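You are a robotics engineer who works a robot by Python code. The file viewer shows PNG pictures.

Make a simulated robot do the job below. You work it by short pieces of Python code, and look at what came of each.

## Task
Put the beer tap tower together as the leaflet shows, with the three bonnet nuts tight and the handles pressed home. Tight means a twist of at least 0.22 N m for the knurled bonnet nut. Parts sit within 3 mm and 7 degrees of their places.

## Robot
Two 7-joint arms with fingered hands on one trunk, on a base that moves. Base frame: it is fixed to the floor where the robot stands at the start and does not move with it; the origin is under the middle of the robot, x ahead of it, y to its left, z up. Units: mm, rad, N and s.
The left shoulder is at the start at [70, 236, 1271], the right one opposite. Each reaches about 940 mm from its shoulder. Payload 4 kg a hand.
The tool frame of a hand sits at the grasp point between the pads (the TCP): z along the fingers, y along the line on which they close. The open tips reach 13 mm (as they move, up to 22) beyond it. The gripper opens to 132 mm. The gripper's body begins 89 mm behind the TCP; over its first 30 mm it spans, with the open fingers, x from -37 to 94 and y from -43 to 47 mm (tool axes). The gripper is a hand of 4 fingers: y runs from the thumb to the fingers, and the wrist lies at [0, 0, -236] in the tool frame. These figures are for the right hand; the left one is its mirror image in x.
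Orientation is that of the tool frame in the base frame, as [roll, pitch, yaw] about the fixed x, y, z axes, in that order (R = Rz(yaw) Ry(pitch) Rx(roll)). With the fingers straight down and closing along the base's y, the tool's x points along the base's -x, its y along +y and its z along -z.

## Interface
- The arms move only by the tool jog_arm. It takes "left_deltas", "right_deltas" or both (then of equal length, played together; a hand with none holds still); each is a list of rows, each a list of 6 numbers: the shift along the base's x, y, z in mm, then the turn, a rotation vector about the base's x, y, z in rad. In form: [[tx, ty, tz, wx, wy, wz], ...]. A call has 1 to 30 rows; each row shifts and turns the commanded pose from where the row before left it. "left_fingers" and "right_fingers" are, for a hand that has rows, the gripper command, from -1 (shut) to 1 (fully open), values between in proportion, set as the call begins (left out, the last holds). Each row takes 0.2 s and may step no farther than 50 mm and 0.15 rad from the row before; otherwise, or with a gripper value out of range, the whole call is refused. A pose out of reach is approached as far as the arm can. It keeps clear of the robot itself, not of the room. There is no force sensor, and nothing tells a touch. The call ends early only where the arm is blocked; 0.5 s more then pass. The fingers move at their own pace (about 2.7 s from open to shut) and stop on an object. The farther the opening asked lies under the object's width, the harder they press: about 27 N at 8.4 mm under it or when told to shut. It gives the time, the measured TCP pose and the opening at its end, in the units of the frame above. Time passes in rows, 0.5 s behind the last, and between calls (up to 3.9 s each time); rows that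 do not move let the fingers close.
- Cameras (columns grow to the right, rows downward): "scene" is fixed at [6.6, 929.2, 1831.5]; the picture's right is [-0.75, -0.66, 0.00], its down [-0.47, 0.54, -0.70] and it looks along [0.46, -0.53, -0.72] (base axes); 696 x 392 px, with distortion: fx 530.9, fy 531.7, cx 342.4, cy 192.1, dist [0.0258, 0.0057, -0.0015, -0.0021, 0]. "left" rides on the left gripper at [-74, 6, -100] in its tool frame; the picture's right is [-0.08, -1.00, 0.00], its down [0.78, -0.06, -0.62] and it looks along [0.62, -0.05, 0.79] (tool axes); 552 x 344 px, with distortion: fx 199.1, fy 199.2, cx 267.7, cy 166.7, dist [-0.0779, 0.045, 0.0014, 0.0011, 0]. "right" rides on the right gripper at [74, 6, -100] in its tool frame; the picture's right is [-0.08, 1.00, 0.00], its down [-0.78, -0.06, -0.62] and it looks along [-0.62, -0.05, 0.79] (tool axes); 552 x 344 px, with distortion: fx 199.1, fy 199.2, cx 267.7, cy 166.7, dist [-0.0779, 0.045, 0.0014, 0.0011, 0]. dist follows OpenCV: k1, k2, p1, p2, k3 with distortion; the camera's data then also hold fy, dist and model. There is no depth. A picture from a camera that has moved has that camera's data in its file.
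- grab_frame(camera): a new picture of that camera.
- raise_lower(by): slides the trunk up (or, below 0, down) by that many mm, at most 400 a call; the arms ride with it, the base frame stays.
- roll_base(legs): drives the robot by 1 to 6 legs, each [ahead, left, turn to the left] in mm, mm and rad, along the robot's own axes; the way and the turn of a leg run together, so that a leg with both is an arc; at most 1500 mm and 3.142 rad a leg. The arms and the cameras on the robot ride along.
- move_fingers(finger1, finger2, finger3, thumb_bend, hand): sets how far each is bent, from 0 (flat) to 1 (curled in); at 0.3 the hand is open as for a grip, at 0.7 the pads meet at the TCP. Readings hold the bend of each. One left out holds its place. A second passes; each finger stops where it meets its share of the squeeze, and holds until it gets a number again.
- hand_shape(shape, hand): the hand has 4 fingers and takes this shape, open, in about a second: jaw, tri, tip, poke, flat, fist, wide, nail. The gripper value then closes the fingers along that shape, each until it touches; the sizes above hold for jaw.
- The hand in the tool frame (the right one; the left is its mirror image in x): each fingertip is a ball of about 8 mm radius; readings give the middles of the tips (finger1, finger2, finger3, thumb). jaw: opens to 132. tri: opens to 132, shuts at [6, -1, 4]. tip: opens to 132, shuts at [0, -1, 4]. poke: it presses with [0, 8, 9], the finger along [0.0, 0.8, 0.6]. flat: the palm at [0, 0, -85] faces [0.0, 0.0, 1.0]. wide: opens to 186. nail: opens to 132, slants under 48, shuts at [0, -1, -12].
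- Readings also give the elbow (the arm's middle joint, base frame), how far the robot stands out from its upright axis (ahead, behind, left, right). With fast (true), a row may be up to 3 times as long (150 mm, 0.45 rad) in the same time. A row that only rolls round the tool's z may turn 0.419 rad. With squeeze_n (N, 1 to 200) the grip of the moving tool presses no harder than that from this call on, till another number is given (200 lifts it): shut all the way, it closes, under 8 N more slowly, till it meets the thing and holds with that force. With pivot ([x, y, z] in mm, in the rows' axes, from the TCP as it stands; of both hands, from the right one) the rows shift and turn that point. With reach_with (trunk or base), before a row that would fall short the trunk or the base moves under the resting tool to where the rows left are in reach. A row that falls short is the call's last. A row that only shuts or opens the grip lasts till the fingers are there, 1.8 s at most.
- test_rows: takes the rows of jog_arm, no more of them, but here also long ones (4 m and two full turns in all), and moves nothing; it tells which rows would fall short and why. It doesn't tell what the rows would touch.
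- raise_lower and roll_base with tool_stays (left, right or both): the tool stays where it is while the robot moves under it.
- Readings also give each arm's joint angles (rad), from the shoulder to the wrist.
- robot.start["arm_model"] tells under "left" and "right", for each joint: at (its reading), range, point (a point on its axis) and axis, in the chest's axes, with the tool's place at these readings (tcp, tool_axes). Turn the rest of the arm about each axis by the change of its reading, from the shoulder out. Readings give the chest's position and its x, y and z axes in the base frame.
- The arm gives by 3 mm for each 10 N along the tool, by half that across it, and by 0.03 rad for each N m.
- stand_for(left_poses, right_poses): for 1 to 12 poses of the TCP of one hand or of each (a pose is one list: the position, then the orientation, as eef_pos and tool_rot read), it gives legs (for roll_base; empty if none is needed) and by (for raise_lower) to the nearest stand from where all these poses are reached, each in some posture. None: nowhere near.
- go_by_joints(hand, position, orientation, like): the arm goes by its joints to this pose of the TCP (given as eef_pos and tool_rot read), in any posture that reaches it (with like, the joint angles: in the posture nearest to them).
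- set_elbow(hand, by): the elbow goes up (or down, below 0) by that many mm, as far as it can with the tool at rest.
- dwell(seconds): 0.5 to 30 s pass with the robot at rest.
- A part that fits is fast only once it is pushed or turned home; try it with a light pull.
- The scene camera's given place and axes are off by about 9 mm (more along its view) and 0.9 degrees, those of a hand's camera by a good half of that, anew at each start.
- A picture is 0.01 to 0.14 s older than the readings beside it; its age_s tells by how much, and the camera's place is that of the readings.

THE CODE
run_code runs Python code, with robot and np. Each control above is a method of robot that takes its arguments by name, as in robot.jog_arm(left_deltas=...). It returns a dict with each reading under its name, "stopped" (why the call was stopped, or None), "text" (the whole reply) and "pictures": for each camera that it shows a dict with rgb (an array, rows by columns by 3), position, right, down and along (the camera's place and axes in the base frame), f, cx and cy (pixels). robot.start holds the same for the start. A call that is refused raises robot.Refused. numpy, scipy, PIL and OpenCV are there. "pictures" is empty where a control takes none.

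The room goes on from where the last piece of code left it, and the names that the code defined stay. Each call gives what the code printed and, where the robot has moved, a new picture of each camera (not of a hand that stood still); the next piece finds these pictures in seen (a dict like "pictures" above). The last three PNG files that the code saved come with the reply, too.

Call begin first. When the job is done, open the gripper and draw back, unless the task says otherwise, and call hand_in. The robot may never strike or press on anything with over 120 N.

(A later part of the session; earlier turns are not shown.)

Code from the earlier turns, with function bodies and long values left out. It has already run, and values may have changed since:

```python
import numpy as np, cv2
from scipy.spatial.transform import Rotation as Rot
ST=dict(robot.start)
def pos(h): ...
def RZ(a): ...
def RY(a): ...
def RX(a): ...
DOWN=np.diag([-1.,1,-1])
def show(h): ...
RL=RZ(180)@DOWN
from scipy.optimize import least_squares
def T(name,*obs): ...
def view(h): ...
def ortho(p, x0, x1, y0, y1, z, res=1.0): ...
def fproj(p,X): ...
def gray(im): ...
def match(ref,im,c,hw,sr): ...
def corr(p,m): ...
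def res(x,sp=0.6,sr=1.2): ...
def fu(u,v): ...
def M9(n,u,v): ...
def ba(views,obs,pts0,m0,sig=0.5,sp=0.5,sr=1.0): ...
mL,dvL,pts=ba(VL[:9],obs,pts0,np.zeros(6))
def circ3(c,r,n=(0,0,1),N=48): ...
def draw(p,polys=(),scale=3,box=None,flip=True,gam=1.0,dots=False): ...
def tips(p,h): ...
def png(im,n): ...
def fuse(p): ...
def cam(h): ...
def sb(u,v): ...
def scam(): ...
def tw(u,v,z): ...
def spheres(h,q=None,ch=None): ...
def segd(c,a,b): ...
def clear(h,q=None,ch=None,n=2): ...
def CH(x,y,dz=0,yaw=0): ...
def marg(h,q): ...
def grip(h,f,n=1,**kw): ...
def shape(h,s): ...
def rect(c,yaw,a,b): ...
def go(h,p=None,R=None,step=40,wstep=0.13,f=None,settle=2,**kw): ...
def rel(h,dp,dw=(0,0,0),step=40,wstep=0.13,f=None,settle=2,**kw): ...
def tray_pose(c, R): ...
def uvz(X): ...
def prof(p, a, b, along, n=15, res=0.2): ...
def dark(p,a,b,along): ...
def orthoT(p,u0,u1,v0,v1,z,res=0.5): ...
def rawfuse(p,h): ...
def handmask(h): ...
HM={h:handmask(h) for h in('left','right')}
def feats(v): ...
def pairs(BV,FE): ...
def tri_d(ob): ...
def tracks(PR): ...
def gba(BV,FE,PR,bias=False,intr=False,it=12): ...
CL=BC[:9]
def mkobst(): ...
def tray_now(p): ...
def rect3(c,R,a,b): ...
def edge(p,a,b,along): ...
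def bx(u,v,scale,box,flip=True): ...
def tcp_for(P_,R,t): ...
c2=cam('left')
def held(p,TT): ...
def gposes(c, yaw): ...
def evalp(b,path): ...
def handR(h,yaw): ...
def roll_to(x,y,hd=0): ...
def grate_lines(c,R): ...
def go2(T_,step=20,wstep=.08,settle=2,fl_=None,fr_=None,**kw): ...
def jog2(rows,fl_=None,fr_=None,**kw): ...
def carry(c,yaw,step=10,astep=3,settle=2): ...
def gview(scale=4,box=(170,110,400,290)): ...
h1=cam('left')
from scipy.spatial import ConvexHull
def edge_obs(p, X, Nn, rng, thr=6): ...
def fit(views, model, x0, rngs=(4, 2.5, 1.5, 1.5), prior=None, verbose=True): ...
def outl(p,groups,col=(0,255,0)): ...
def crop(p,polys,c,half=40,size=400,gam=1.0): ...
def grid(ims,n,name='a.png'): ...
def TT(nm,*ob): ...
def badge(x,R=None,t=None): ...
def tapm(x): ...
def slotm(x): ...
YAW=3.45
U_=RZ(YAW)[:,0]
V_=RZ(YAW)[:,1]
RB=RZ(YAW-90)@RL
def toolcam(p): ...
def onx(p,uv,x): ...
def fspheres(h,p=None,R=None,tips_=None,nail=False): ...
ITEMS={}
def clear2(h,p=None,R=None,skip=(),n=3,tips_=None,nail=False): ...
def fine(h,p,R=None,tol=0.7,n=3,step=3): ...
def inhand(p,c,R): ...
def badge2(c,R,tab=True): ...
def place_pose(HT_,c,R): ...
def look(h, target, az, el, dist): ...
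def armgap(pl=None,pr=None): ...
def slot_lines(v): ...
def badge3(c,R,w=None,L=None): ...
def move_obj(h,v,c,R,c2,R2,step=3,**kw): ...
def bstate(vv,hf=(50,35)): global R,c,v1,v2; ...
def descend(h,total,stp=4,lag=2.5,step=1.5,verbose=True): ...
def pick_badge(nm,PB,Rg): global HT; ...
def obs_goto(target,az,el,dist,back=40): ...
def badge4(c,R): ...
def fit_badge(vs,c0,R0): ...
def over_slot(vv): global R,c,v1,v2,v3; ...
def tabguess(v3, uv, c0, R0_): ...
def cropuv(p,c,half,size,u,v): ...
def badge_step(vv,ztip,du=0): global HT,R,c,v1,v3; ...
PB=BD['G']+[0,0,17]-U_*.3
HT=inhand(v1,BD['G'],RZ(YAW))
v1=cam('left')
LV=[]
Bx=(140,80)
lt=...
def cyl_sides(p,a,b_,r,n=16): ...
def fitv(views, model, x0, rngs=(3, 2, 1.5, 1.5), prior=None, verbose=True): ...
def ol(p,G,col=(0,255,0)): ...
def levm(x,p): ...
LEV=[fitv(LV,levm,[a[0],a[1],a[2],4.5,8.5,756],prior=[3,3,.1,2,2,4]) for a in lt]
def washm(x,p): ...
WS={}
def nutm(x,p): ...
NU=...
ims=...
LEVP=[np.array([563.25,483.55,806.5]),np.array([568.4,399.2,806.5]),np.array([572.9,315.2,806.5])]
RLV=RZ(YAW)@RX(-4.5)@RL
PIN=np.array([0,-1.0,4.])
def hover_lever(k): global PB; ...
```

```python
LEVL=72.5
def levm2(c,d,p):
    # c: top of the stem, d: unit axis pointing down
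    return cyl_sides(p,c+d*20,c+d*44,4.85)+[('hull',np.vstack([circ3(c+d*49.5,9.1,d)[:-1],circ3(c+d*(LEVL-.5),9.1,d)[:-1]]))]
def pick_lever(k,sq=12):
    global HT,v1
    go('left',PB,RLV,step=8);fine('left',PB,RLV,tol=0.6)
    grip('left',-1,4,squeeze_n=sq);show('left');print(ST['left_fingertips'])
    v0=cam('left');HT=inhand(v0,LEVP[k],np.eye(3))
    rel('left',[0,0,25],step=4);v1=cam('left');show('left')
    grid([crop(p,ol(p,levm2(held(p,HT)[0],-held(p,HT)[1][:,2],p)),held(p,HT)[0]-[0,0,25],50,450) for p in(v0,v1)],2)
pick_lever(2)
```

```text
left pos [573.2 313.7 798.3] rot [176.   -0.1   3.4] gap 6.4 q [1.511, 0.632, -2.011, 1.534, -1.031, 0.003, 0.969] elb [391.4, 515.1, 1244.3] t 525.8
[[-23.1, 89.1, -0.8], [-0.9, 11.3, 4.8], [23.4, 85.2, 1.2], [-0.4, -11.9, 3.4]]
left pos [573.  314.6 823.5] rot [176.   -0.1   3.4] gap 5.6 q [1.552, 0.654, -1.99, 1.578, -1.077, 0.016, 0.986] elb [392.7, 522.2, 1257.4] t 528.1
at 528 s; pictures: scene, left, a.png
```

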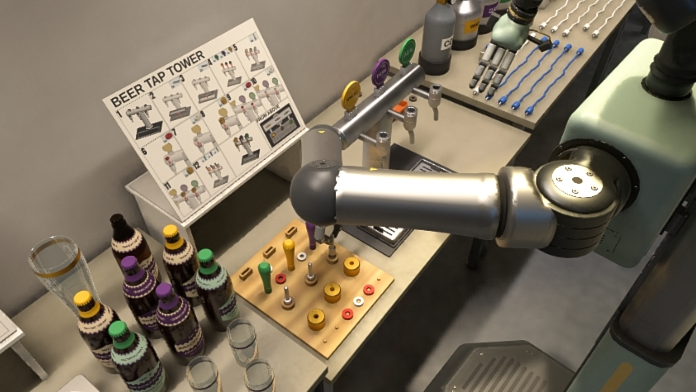

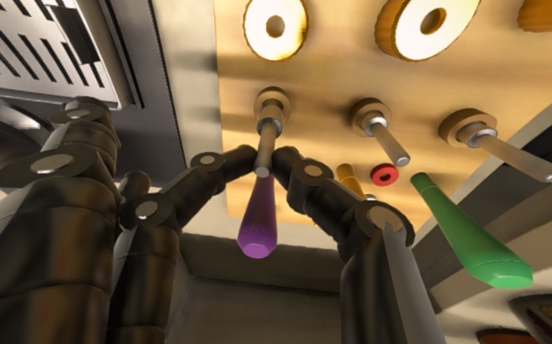

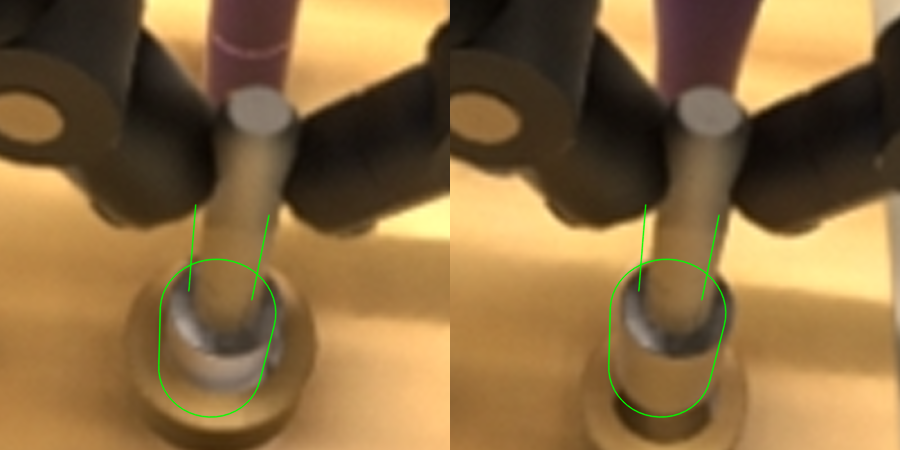

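```python
ITEMS.pop('lev2')
def to_tap(vv,c_top,yaw=-90):
    go('left',np.r_[pos('left')[0]-25,pos('left')[1]+5,930],step=25,settle=0)
    p,R=place_pose(HT,c_top,RZ(yaw))
    go('left',[490,310,p[2]+15],R,step=35,wstep=.12,settle=0)
    return p,R
def lev_axis(v): 
    c,R=held(v,HT);return c,-R[:,2]
p,R=to_tap(120,tw(0,120,1040+LEVL+12))
go('left',p+[0,0,10],R,step=25,settle=0);go('left',p,R,step=10);show('left');print(clear2('left'))
v2=obs_goto(tw(0,120,1065),YAW+22,15,235,back=0)
v1=cam('left');c,d=lev_axis(v1)
def bore(vv): return [(circ3(tw(0,vv,1040.1),9.55),(0,255,255)),(circ3(tw(0,vv,1040.1),15.5),(0,255,255))]
grid([crop(p,ol(p,levm2(c,d,p))+bore(120),tw(0,120,1075),50,700) for p in(v1,v2)],2)
```

```text
left pos [ 563.   136.3 1117.6] rot [176.   -0.1 -86.5] gap 5.6 q [2.232, 0.157, -2.077, 1.522, -1.234, 0.735, -0.201] elb [381.5, 358.9, 1472.9] t 536.7
[(37, 'f4', 'bY'), (59, 'f2', 'tapL'), (59, 'f4', 'tapL')]
obs (13, 'f1', 'f3') [(60, 'f4', 'tapM')]
at 540 s; pictures: scene, right, left, a.png
```

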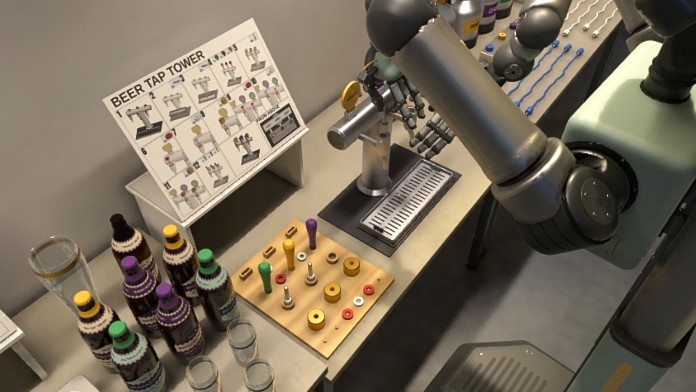

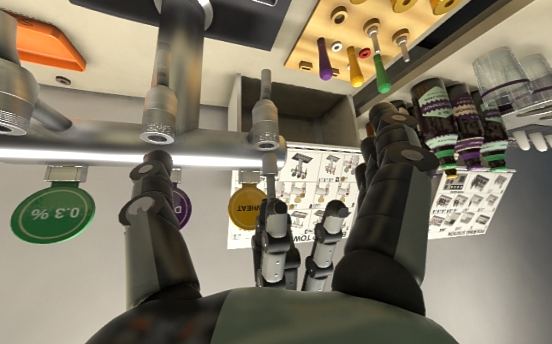

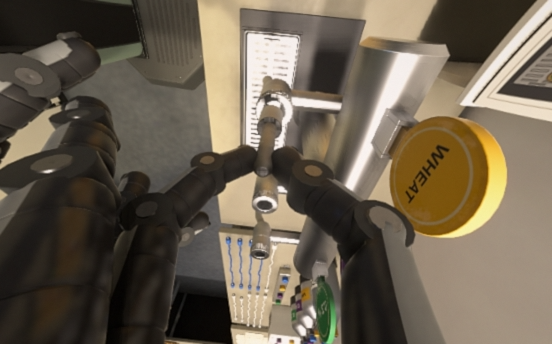

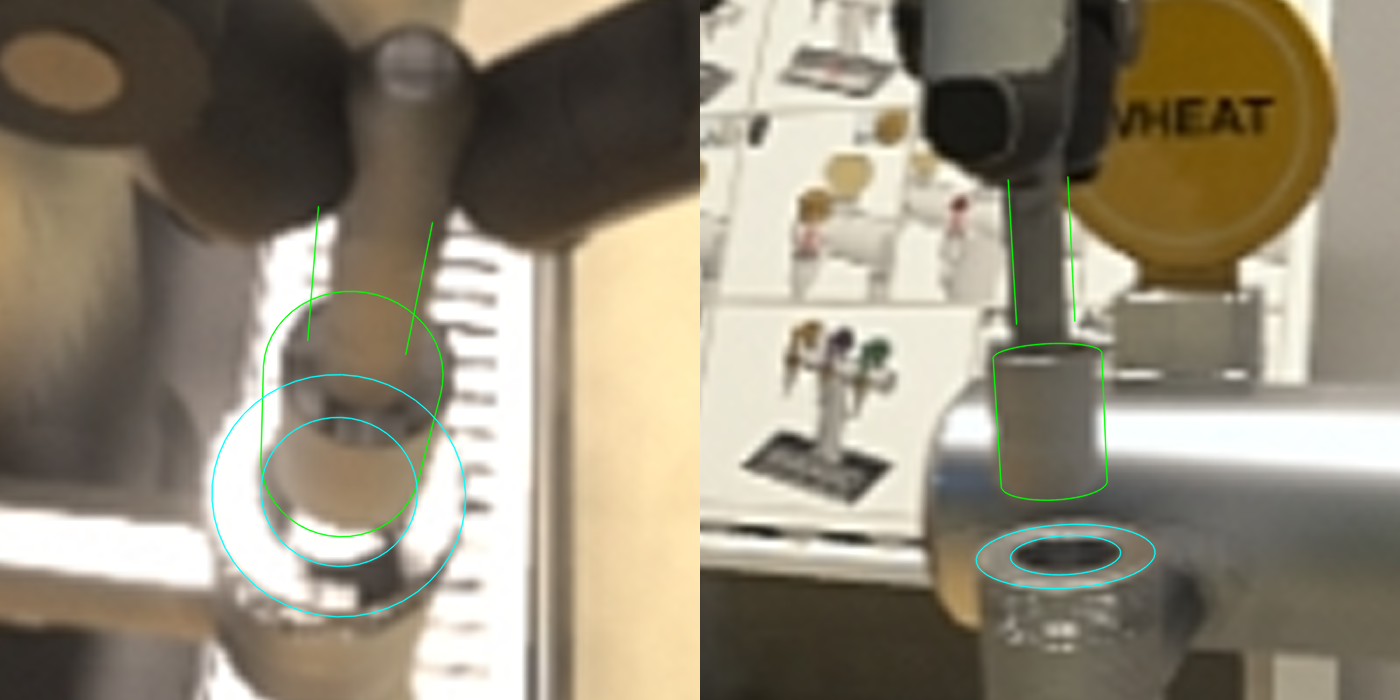

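```python
FR=8.85
def levm2(c,d,p):
    G=cyl_sides(p,c+d*51,c+d*(LEVL-1.5),FR)
    if p['h']=='left':
        G+=cyl_sides(p,c+d*24,c+d*40,4.6)
        w=circ3(c+d*(LEVL-.3),FR-.2,d,40);k=((w-(c+d*LEVL))@(p['position']-c))>0
    else:
        G+=cyl_sides(p,c+d*26,c+d*45,4.6);w=circ3(c+d*(LEVL-.3),FR-.2,d,40)
    e=p['position']-c;e=e-d*(e@d);e/=np.linalg.norm(e);f=np.cross(d,e);t=np.linspace(-1.2,1.2,16)
    return G+[c+d*(LEVL-.3)+(FR-.2)*(np.outer(np.cos(t),e)+np.outer(np.sin(t),f))]
def axis_of(d0,x): 
    d=d0+np.array([x[0],x[1],0])/57.3;return d/np.linalg.norm(d)
def fit_axis(vs,model,c0,d0,L,prior=(2,2,2,3,3),rngs=(3,2,1.5,1.5)):
    x=fitv(vs,lambda x,p:model(c0+x[:3],axis_of(d0,x[3:]),p),[0]*5,prior=prior,rngs=rngs)
    c,d=c0+x[:3],axis_of(d0,x[3:]);print('end',uvz(c+d*L),'tilt u,v',np.degrees([d@U_,d@V_]));return c,d
def Rfrom(d,R0):
    a=np.cross(-R0[:,2],d);return Rot.from_rotvec(a).as_matrix()@R0
def lev_measure(vv,show_=True):
    global c,d,v1,v2,HT
    v1=cam('left');v2=cam('right');c0,R0_=held(v1,HT)
    c,d=fit_axis([v1,v2],levm2,c0,-R0_[:,2],LEVL)
    HT=inhand(v1,c,Rfrom(d,R0_))
    grid([crop(p,ol(p,levm2(c,d,p))+bore(vv),tw(0,vv,1052),hf,600) for p,hf in((v1,36),(v2,26))],2)
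def axis_move(vv,zend,L,du=0,dv=0,step=3):
    c,R=held(v1,HT);R2=Rfrom(np.array([0,0,-1.]),R)
    move_obj('left',v1,c,R,tw(du,vv+dv,zend+L),R2,step=step)
lev_measure(120)
axis_move(120,1043.5,LEVL)
lev_measure(120)
```

```text
fit [-1.47, 1.22, 0.26, 0.15, -0.89] n 160 med 0.23
end [  -0.9  121.7 1052.6] tilt u,v [ 0.2 -0.9]
fit [0.25, -0.95, -2.17, -0.25, -0.13] n 140 med 0.23
end [  -1.4  119.6 1040.6] tilt u,v [-0.5  0.1]
at 541 s; pictures: scene, left, a.png
```

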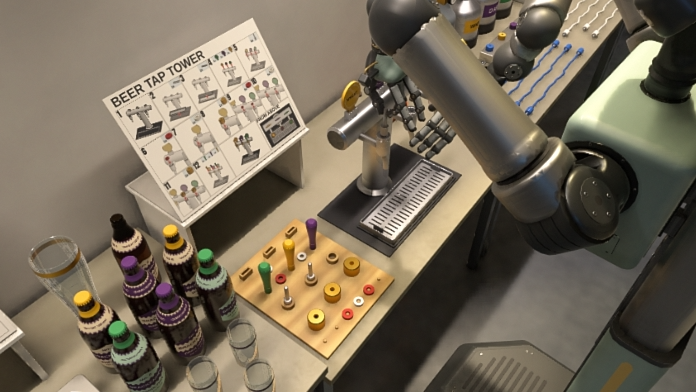

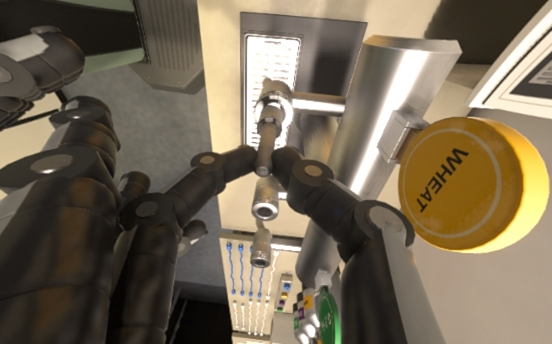

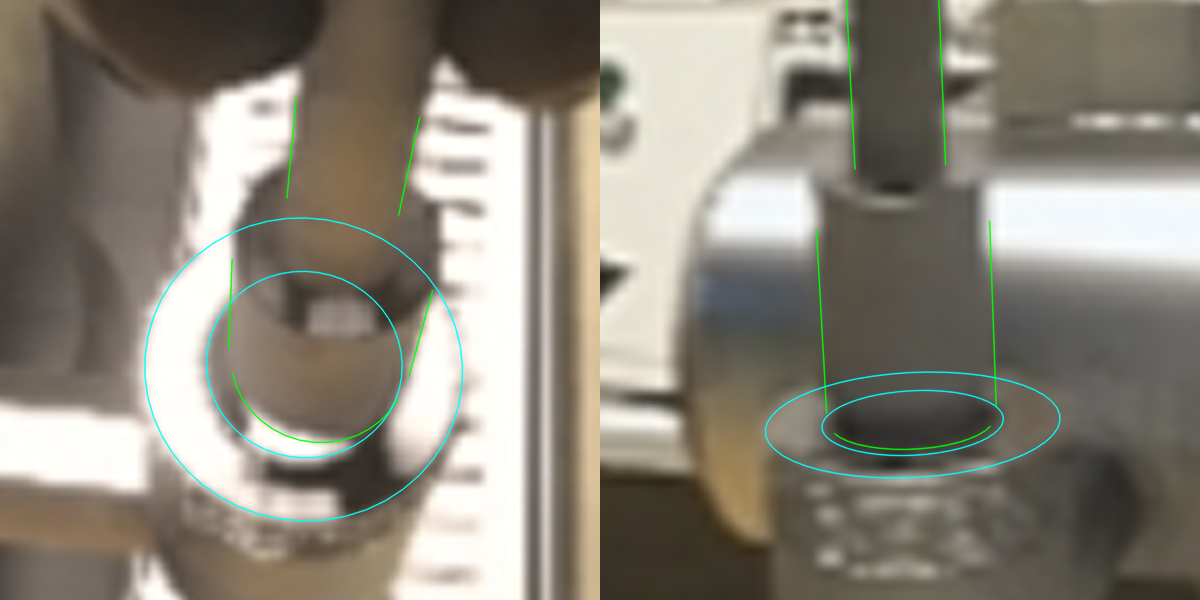

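```python
rel('left',U_*0.8,step=2)
descend('left',12,stp=3,lag=2)
v1=cam('left');v2=cam('right');c,d=lev_axis(v1);print(uvz(c+d*LEVL))
grid([crop(p,bore(120),tw(0,120,1052),hf,450) for p,hf in((v1,36),(v2,30))],2)
```

```text
descend [(1105.5, -0.1), (1101.6, -1.0), (1098.7, -0.9), (1096.8, 0.2)]
[  -1.3  118.  1029.4]
at 545 s; pictures: scene, left, a.png
```

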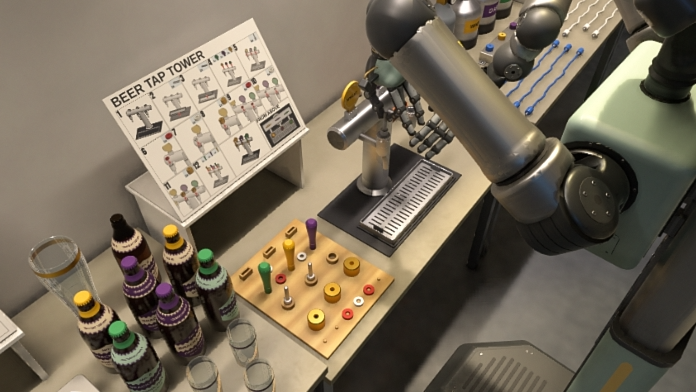

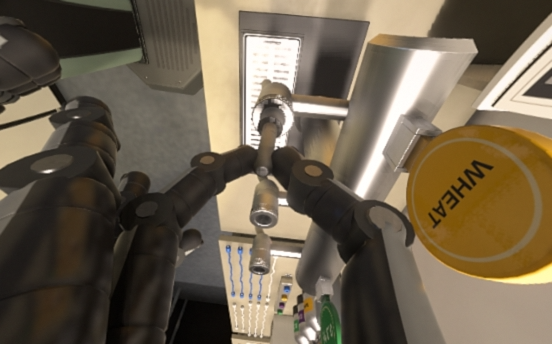

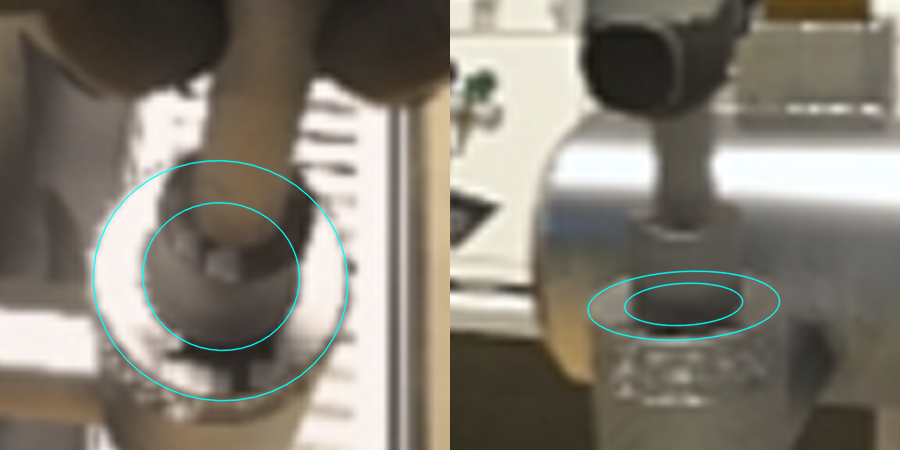

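```python
rel('left',U_*0.5+V_*.7,step=2)
descend('left',22,stp=3,lag=2.5)
rel('left',[0,0,2],step=2);grip('left',-0.62,3)
rel('left',[0,0,35],step=10)
v1=cam('left');v2=cam('right')
def stemm(c,d,p,r=4.75):
    e=p['position']-c;e=e-d*(e@d);e/=np.linalg.norm(e);f=np.cross(d,e);t=np.linspace(np.pi-1.2,np.pi+1.2,14)
    return cyl_sides(p,c+d*3,c+d*40,r,24)+[c+d*0.4+(r-.7)*(np.outer(np.cos(t),e)+np.outer(np.sin(t),f))]
print(v1['tp'])
grid([crop(p,bore(120)+ol(p,stemm(tw(0,120,1089),np.array([0,0,-1.]),p)),tw(0,120,1065),hf,550) for p,hf in((v1,45),(v2,36))],2)
```

```text
descend [(1093.5, 1.3), (1091.4, 2.2), (1088.3, 2.1), (1084.9, 1.7), (1081.1, 0.9), (1079.6, 2.4), (1079.1, 4.9)]
[ 564.7  137.3 1113.3]
at 555 s; pictures: scene, left, a.png
```

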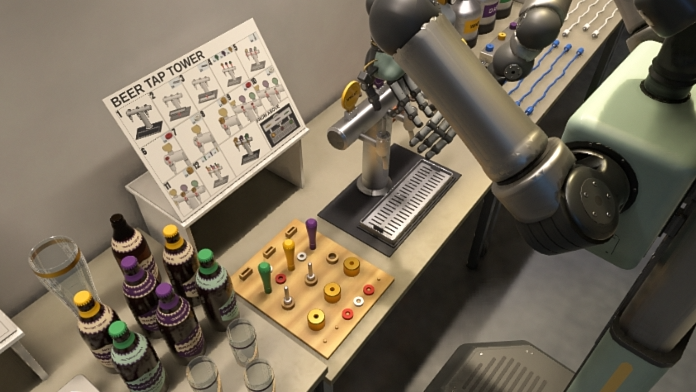

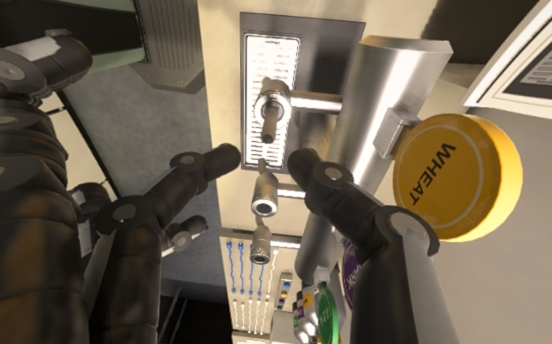

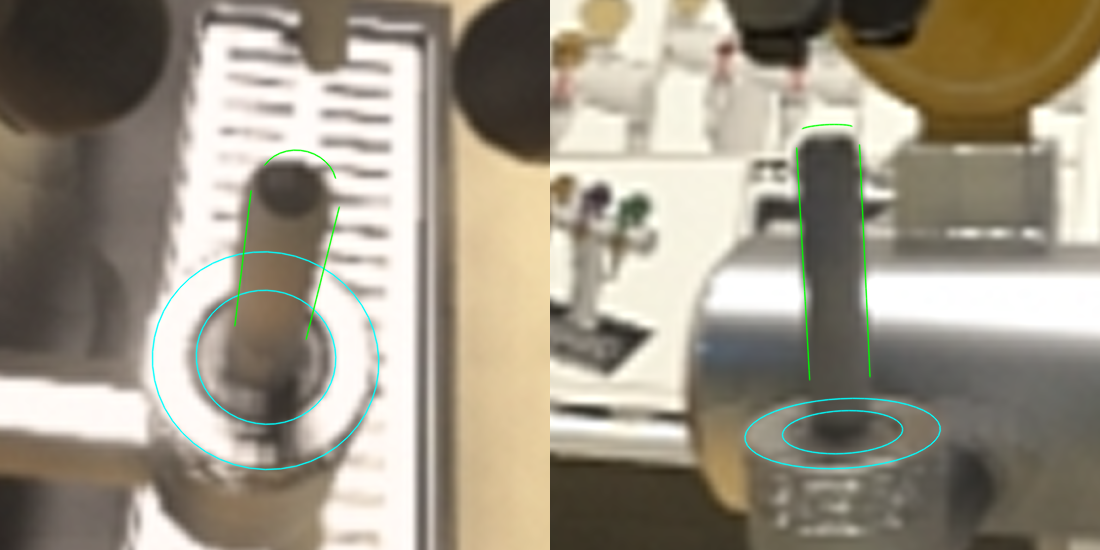

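```python
ITEMS['stemL']=[(tw(0,120,1040),tw(0,120,1083),5)]
def obs_back():
    go('right',pos('right')+[-25,-70,-15],step=25,settle=0)
def leave_tap(z=1150):
    go('left',np.r_[pos('left')[:2],max(z,pos('left')[2])],step=20,settle=0)
    b=ST['robot x, y, heading']
    go('left',[510,b[1]+200,max(z,pos('left')[2])],RZ(-45)@RL,settle=0)
obs_back();leave_tap()
go('left',[510,330,1000],RL,settle=0)
hover_lever(1)
```

```text
NOTE: ['right hand out of reach, approached as far as the arm can: row 3 (row 3: joint 4, 5 at its end (1 is at the shoulder); short by 21.0 mm and 0.0 rad)']
[(18, 'f3', 'hP'), (32, 'f4', 'lev0'), (45, 'f2', 'hY')]
fit [568.4, 399.3, 806.5, 4.98, 9.05, 759.12] n 75 med 0.1
at 566 s; pictures: scene, right, left, a.png
```

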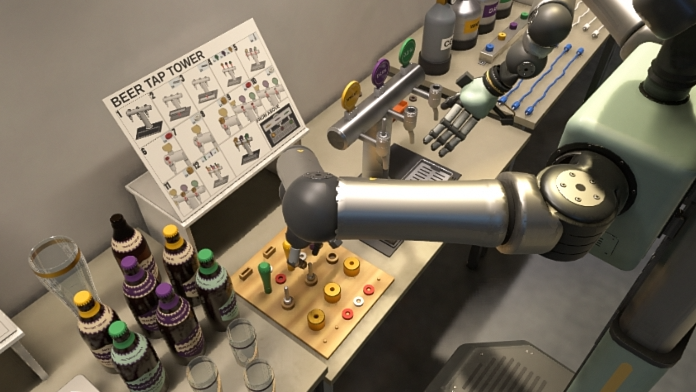

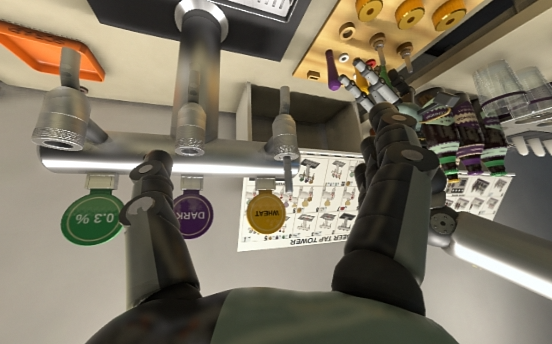

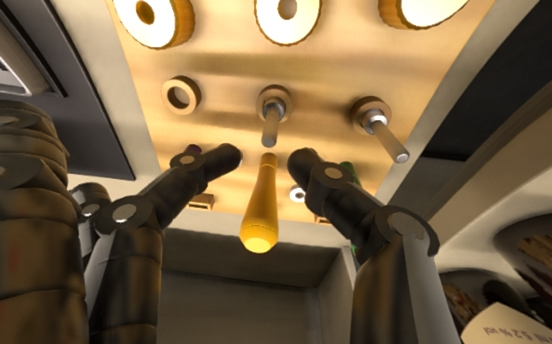

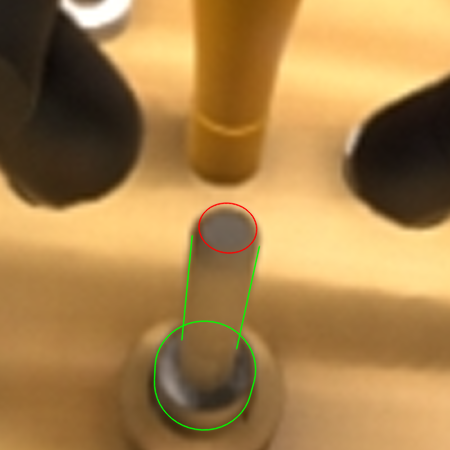

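```python
def base_for(vv):
    y=tw(0,vv,0)[1]-35
    if abs(ST['robot x, y, heading'][1]-y)>25 or abs(ST['robot x, y, heading'][0]-10)>25: roll_to(10,y,0)
def carry_to(vv,c_top,zhigh,yaw=-90):
    go('left',np.r_[pos('left')[0]-25,pos('left')[1],930],step=25,settle=0)
    p,R=place_pose(HT,c_top,RZ(yaw))
    go('left',[520,300,zhigh],R,step=35,wstep=.12,settle=0)
    base_for(vv)
    go('left',np.r_[p[:2],zhigh],R,step=30,settle=0);go('left',p,R,step=12);show('left');print(clear2('left'))
def observe(vv,z=1065): 
    return obs_goto(tw(0,vv,z),YAW+24,15,255,back=0)
pick_lever(1);ITEMS.pop('lev1')
carry_to(0,tw(0,0,1040+LEVL+12),1170)
observe(0)
lev_measure(0)
```

```text
left pos [569.  397.6 799.7] rot [175.5  -0.1   3.6] gap 5.7 q [1.627, 0.771, -2.185, 1.557, -0.934, 0.094, 0.859] elb [366.8, 556.9, 1266.8] t 571.0
[[-23.4, 80.8, 3.5], [0.4, 9.6, 5.8], [23.3, 85.9, -0.1], [-0.3, -12.8, 2.9]]
left pos [568.4 399.2 823.7] rot [175.5  -0.1   3.6] gap 5.5 q [1.651, 0.794, -2.162, 1.588, -0.974, 0.096, 0.862] elb [363.8, 564.0, 1280.3] t 572.9
base [11.1, -17.1, -0.004]
left pos [ 569.    18.7 1115.7] rot [175.7  -0.1 -86.7] gap 5.4 q [2.253, 0.103, -2.162, 1.442, -1.182, 0.805, -0.236] elb [366.3, 226.2, 1472.5] t 583.7
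[(36, 'f4', 'bP'), (57, 'f2', 'tapM'), (58, 'f4', 'tapM')]
obs (30, 'f1', 'f3') [(73, 'f4', 'tapR')]
fit [0.4, 1.92, -0.19, 0.21, -0.9] n 154 med 0.2
end [  -0.2    2.7 1051.9] tilt u,v [ 0.4 -0.9]
at 585 s; pictures: scene, right, left, a.png
```

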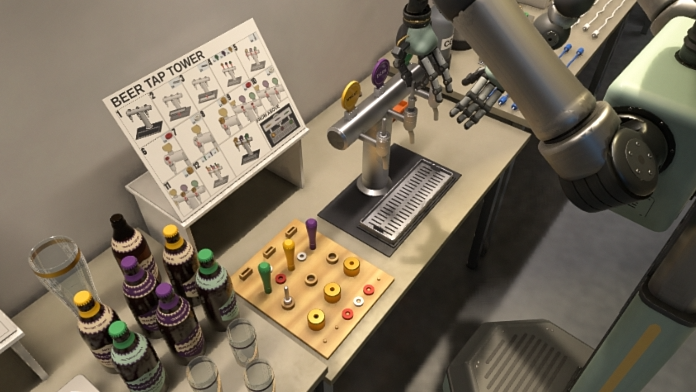

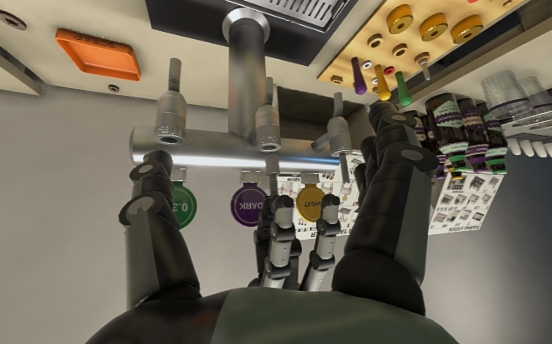

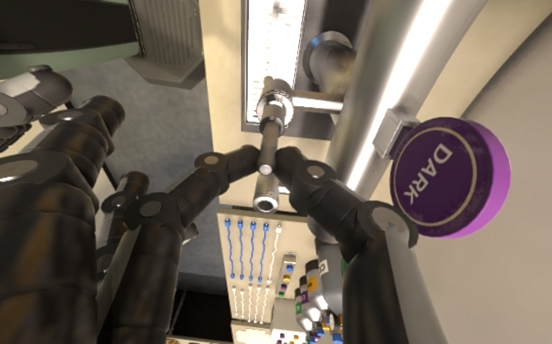

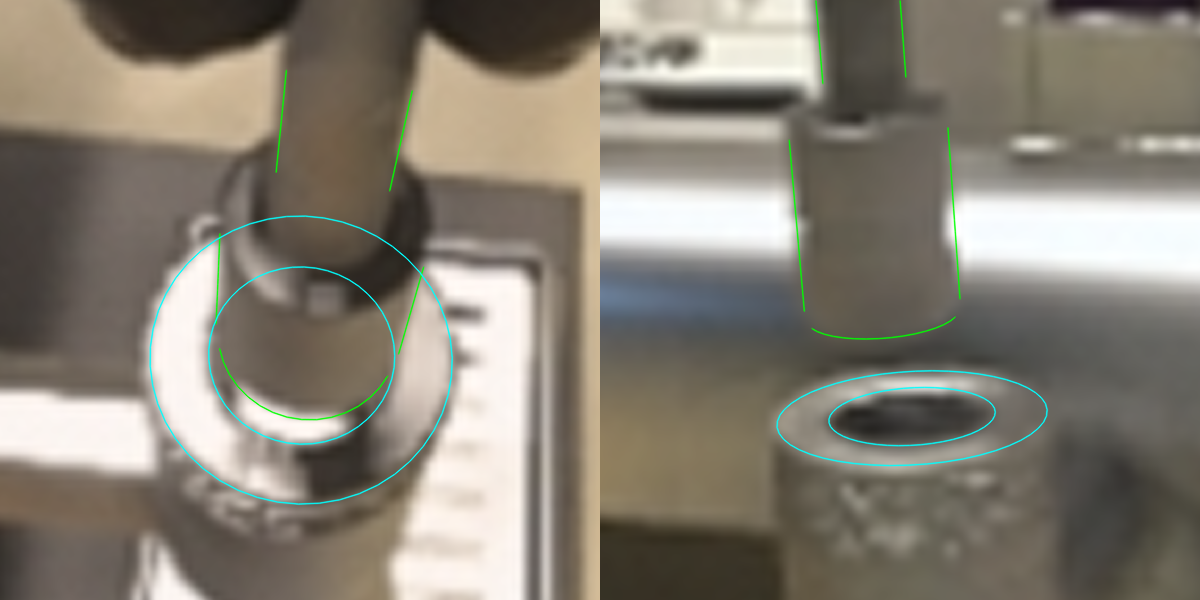

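```python
def lev_measure2(vv):
    global c,d,v1,v2,HT
    v1=cam('left');v2=cam('right');c0,R0_=held(v1,HT)
    c,d=fit_axis([v1,v2],lambda c,d,p:levm2(c,d,p)[:-1],c0,-R0_[:,2],LEVL,prior=(1.5,1.5,.05,1,1),rngs=(2,1.5,1.5))
    return uvz(c+d*LEVL)-[0,vv,0]
def lever_in(vv):
    global v1,v2
    axis_move(vv,1044.5,LEVL);e=lev_measure2(vv)
    if np.linalg.norm(e[:2])>0.35: rel('left',-U_*e[0]-V_*e[1],step=2);e=lev_measure2(vv)
    ims=[crop(p,ol(p,levm2(c,d,p))+bore(vv),tw(0,vv,1052),hf,400) for p,hf in((v1,36),(v2,26))]
    descend('left',12,stp=3,lag=2.5)
    v1=cam('left');v2=cam('right');c_,d_=lev_axis(v1);print(uvz(c_+d_*LEVL))
    grid(ims+[crop(p,bore(vv),tw(0,vv,1052),hf,400) for p,hf in((v1,36),(v2,26))],4)
lever_in(0)
```

```text
fit [0.31, 0.42, 0.0, -0.22, 0.21] n 128 med 0.19
end [   0.7    1.6 1044.3] tilt u,v [-0.2  0.4]
fit [-0.24, -1.78, -0.0, 0.33, 0.4] n 129 med 0.18
end [   0.2   -0.8 1044.3] tilt u,v [0.3 0.7]
descend [(1105.6, -1.5), (1103.6, -0.5), (1101.6, 0.5), (1097.4, -0.7)]
[  -0.6    0.1 1032.5]
at 590 s; pictures: scene, left, a.png
```

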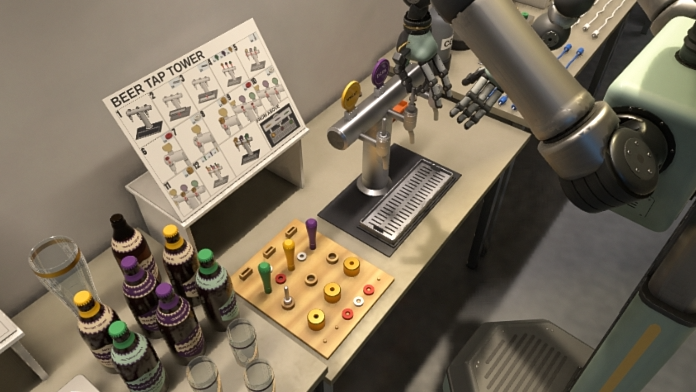

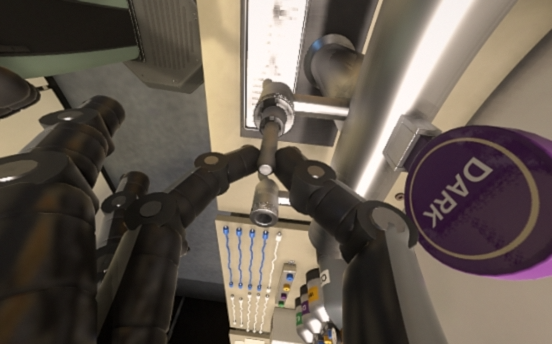

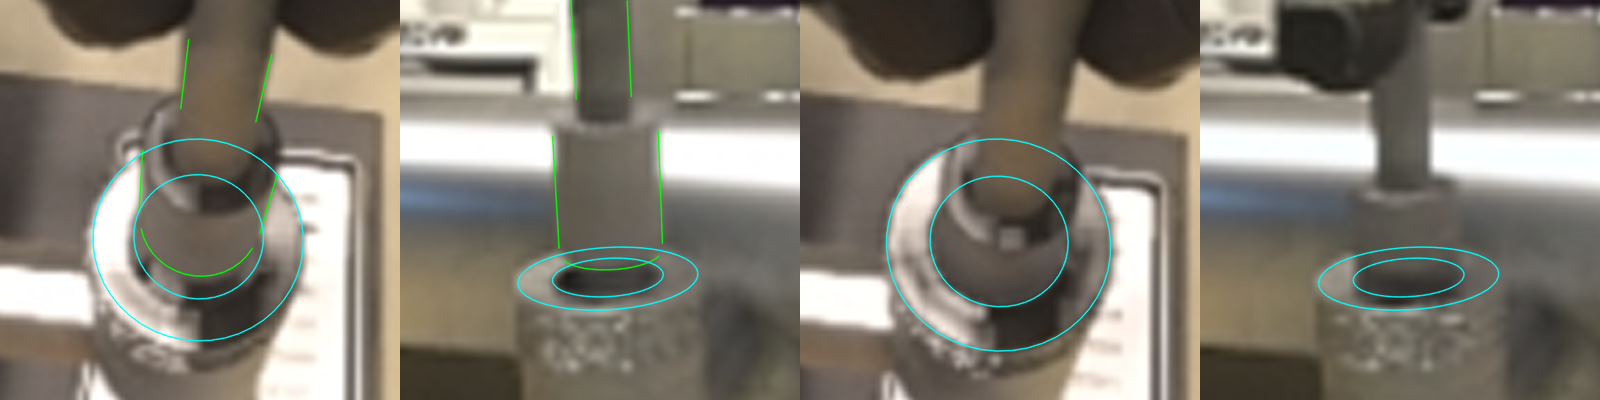

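```python
def lever_finish(vv):
    global v1,v2
    descend('left',24,stp=3,lag=3.5)
    rel('left',[0,0,3],step=2);grip('left',-0.62,3)
    rel('left',[0,0,35],step=10)
    v1=cam('left');v2=cam('right')
    c,d=fit_axis([v1,v2],lambda c,d,p:stemm(c,d,p,4.55),tw(0,vv,1087.5),np.array([0,0,-1.]),0)
    grid([crop(p,bore(vv)+ol(p,stemm(c,d,p,4.55)),tw(0,vv,1065),hf,400) for p,hf in((v1,45),(v2,36))],2,'b.png')
def obs_back():
    go('right',pos('right')+[0,-70,-15],step=25,settle=0)
lever_finish(0);ITEMS['stemM']=[(tw(0,0,1040),tw(0,0,1083),5)]
obs_back();leave_tap()
roll_to(20,100,0)
go('left',[510,380,1000],RL,settle=0)
hover_lever(0)
```

```text
descend [(1095.9, 1.5), (1091.1, -0.3), (1089.8, 1.4), (1086.1, 0.7), (1083.8, 1.4), (1081.0, 1.6), (1079.1, 2.7), (1078.3, 4.9)]
fit [-1.03, -0.05, -0.99, 0.55, 0.64] n 118 med 0.22
end [  -1.     0.  1086.5] tilt u,v [0.6 0.6]
NOTE: ['right hand out of reach, approached as far as the arm can: row 3 (row 3: joint 4, 5 at its end (1 is at the shoulder); short by 19.0 mm and 0.0 rad)']
base [22.6, 96.7, -0.002]
[(17, 'f3', 'hY'), (46, 'f4', 'hG'), (47, 'f2', 'hG')]
fit [563.25, 484.46, 806.5, 4.94, 9.02, 760.44] n 72 med 0.11
at 614 s; pictures: scene, right, left, b.png, a.png
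```

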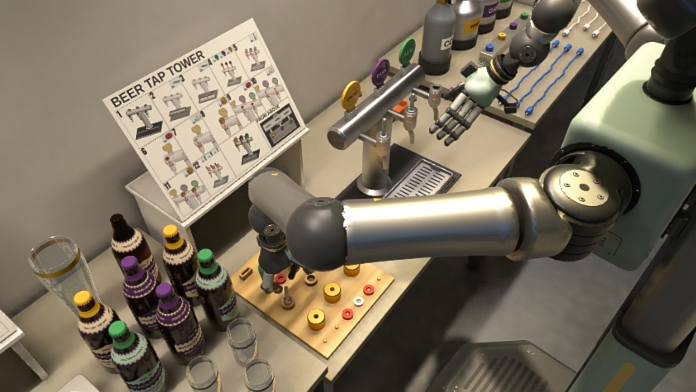

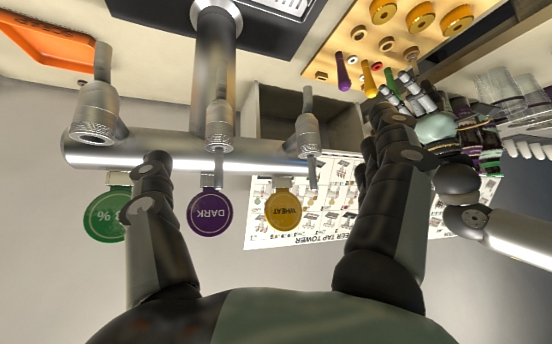

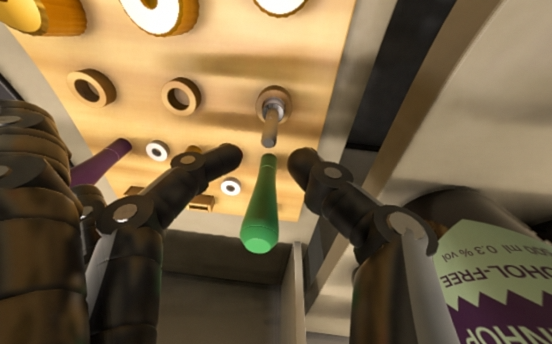

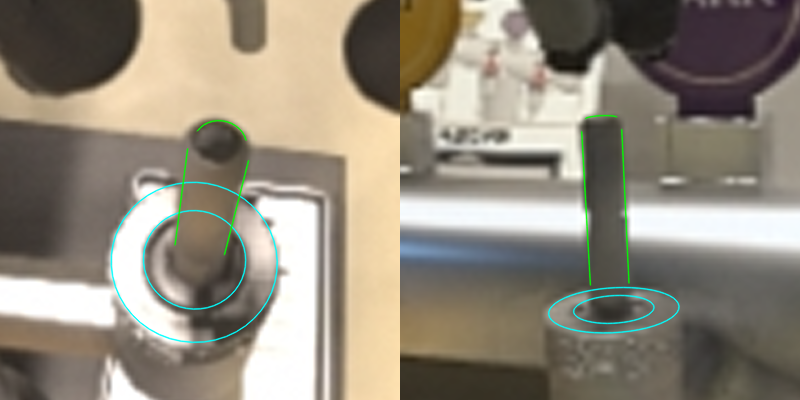

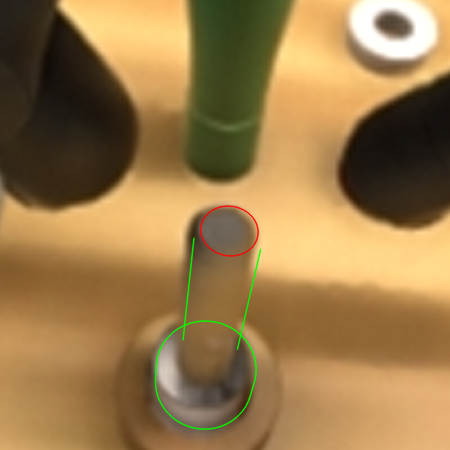

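```python
print(clear2('right'))
pick_lever(0);ITEMS.pop('lev0')
carry_to(-120,tw(0,-120,1040+LEVL+12),1170)
observe(-120)
lev_measure(-120)
```

```text
[(69, 'f4', 'stemM'), (70, 'f4', 'tapM'), (83, 'f4', 'tapR')]
left pos [564.5 483.  799.7] rot [175.5  -0.2   3.6] gap 7.2 q [1.621, 0.909, -2.182, 1.464, -0.951, 0.147, 0.646] elb [329.1, 591.9, 1265.0] t 618.6
[[-22.6, 83.5, 2.4], [0.7, 9.6, 5.5], [23.7, 87.9, -0.5], [0.4, -11.8, 3.1]]
left pos [563.5 482.1 825.8] rot [175.6   0.1   3.3] gap 6.3 q [1.674, 0.929, -2.168, 1.503, -1.012, 0.152, 0.649] elb [323.3, 591.5, 1277.5] t 620.5
base [6.8, -137.2, 0.0]
left pos [ 577.3 -100.1 1115.3] rot [175.5  -0.2 -86.3] gap 6.4 q [2.224, 0.068, -2.175, 1.361, -1.197, 0.82, -0.278] elb [366.8, 95.5, 1469.4] t 631.7
[(35, 'f4', 'bG'), (56, 'f2', 'tapR'), (57, 'f4', 'tapR')]
obs (28, 'f1', 'f3') [(117, 'f3', 'tapR')]
fit [0.3, 0.01, -4.99, 0.17, -1.88] n 157 med 0.25
end [  -0.1 -119.7 1045.7] tilt u,v [ 0.  -1.9]
at 633 s; pictures: scene, right, left, a.png
```

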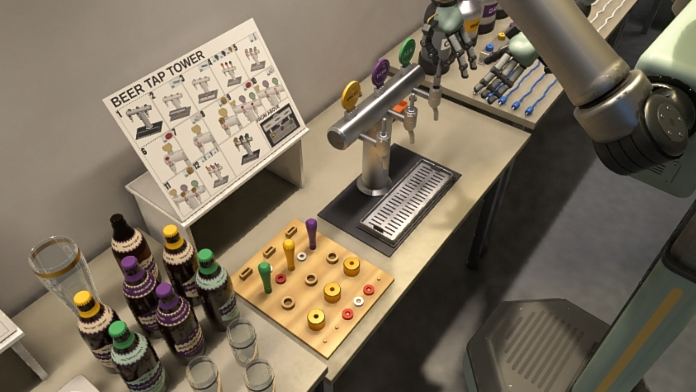

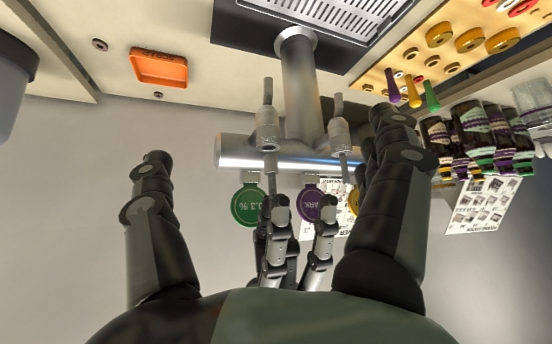

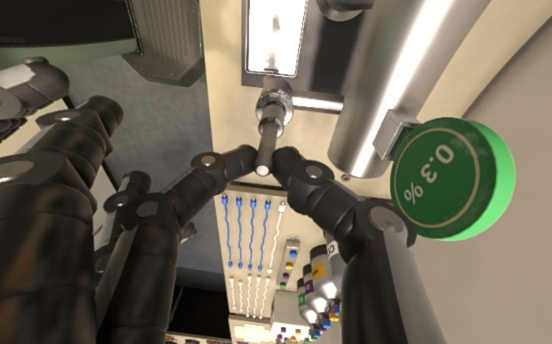

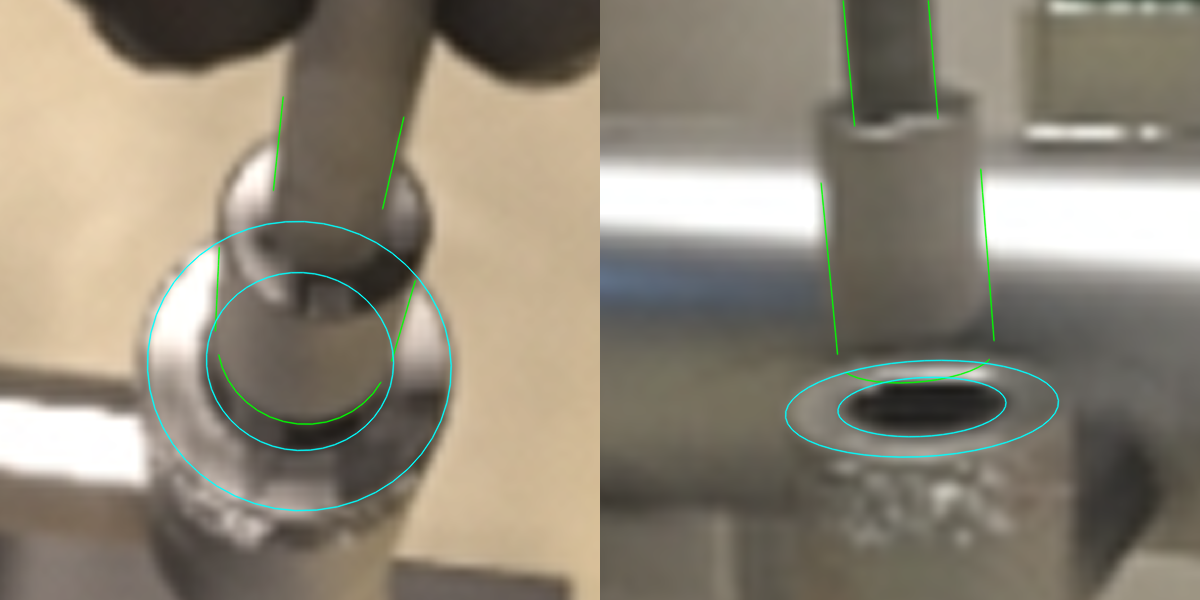

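```python
c0,R0_=held(v1,HT);HT=inhand(v1,c0+R0_[:,2]*5,R0_)
lever_in(-120)
```

```text
fit [-0.23, -0.48, -0.0, 0.3, 1.16] n 129 med 0.25
end [  -0.3 -120.1 1044.4] tilt u,v [0.4 1. ]
descend [(1106.2, -0.2), (1103.9, 0.5), (1100.6, 0.2), (1097.8, 0.4)]
[  -0.9 -120.5 1032. ]
at 638 s; pictures: scene, left, a.png
```

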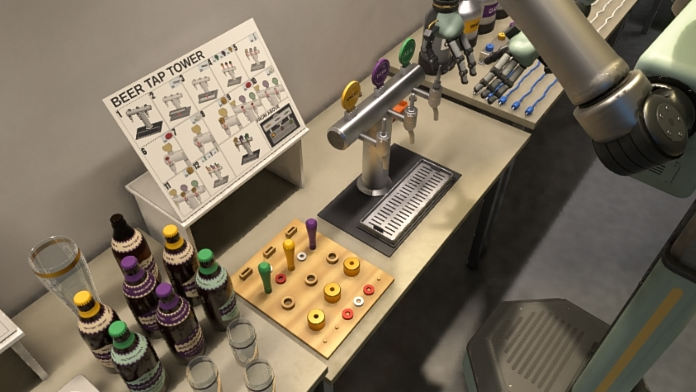

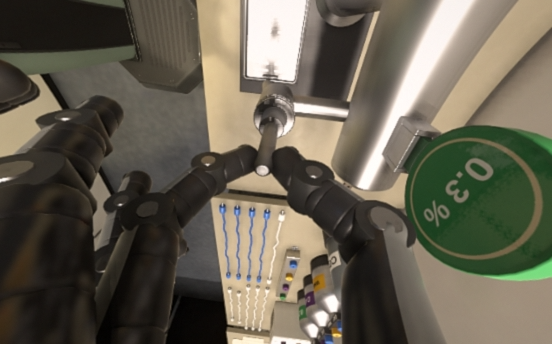

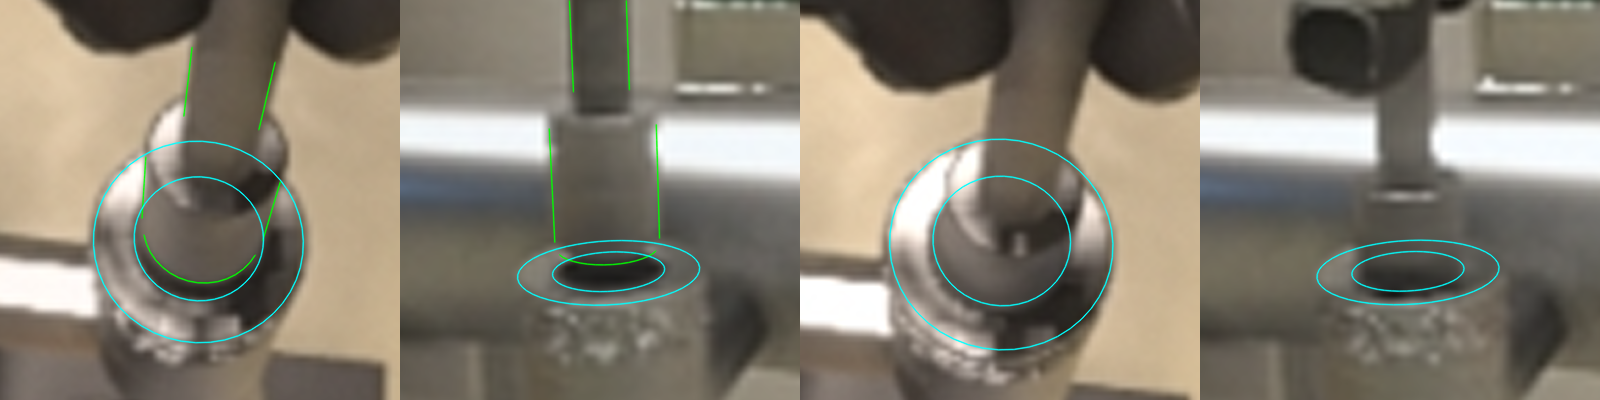

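```python
lever_finish(-120);ITEMS['stemR']=[(tw(0,-120,1040),tw(0,-120,1083),5)]
obs_back();leave_tap()
roll_to(20,100,0)
go('left',[480,380,950],RB)
shape('left','nail');grip('left',-0.45,3);print(ST['left_fingertips'],ST['left_finger_gap'])
WP={k:np.array([v[0],v[1],742.]) for k,v in WS.items()}
for k,v in WP.items(): ITEMS[k]=[(v+[9.5*np.cos(a),9.5*np.sin(a),-4],v+[9.5*np.cos(a+.8),9.5*np.sin(a+.8),-4],4) for a in np.arange(8)*np.pi/4]
for k in range(3): ITEMS['ring%d'%k]=[(LEVP[k]*[1,1,0]+[10*np.cos(a),10*np.sin(a),742],LEVP[k]*[1,1,0]+[10*np.cos(a+.8),10*np.sin(a+.8),742],6) for a in np.arange(8)*np.pi/4]
for k,c_ in(('Y',[712.6,322.5]),('G',[707.6,407.3]),('P',[702.7,492])): ITEMS['hold'+k]=[(np.r_[c_,z]-V_*12,np.r_[c_,z]+V_*12,7) for z in(738,745)]
NT=np.array(ST['left_fingertips'])
for k in('R1','W1','R2'):
    o=[]
    for a in range(-150,-20,10):
        R=RZ(a)@RL;o.append((a,clear2('left',WP[k]*[1,1,0]+[0,0,731],R,skip=[k],n=1,nail=True)[0][0]))
    print(k,o)
vn=cam('left');png(draw(vn,scale=4,box=(110,80,460,260),gam=.6),'a.png')
```

```text
descend [(1093.9, -0.9), (1091.0, -0.8), (1088.9, 0.1), (1085.2, -0.6), (1083.8, 1.0), (1079.8, 0.0), (1079.3, 2.5), (1077.8, 4.0)]
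fit [0.24, 0.36, -0.59, -0.35, -2.03] n 123 med 0.23
end [   0.3 -119.7 1086.9] tilt u,v [-0.5 -2. ]
base [20.1, 106.7, 0.001]
[[-23.6, 101.1, -10.5], [-0.2, 26.2, -10.6], [23.1, 103.3, -11.7], [0.2, -28.2, -11.4]] 38.1
R1 [(-150, 0), (-140, 5), (-130, -2), (-120, -10), (-110, -14), (-100, -14), (-90, -11), (-80, -2), (-70, 6), (-60, 7), (-50, -1), (-40, -5), (-30, -7)]
W1 [(-150, -1), (-140, 4), (-130, 9), (-120, 12), (-110, 17), (-100, 8), (-90, -1), (-80, -8), (-70, -15), (-60, -14), (-50, -9), (-40, -1), (-30, 3)]
R2 [(-150, -2), (-140, 3), (-130, 5), (-120, -3), (-110, -9), (-100, -7), (-90, -4), (-80, 4), (-70, 13), (-60, 13), (-50, 8), (-40, 5), (-30, 3)]
at 662 s; pictures: scene, right, left, b.png, a.png
```

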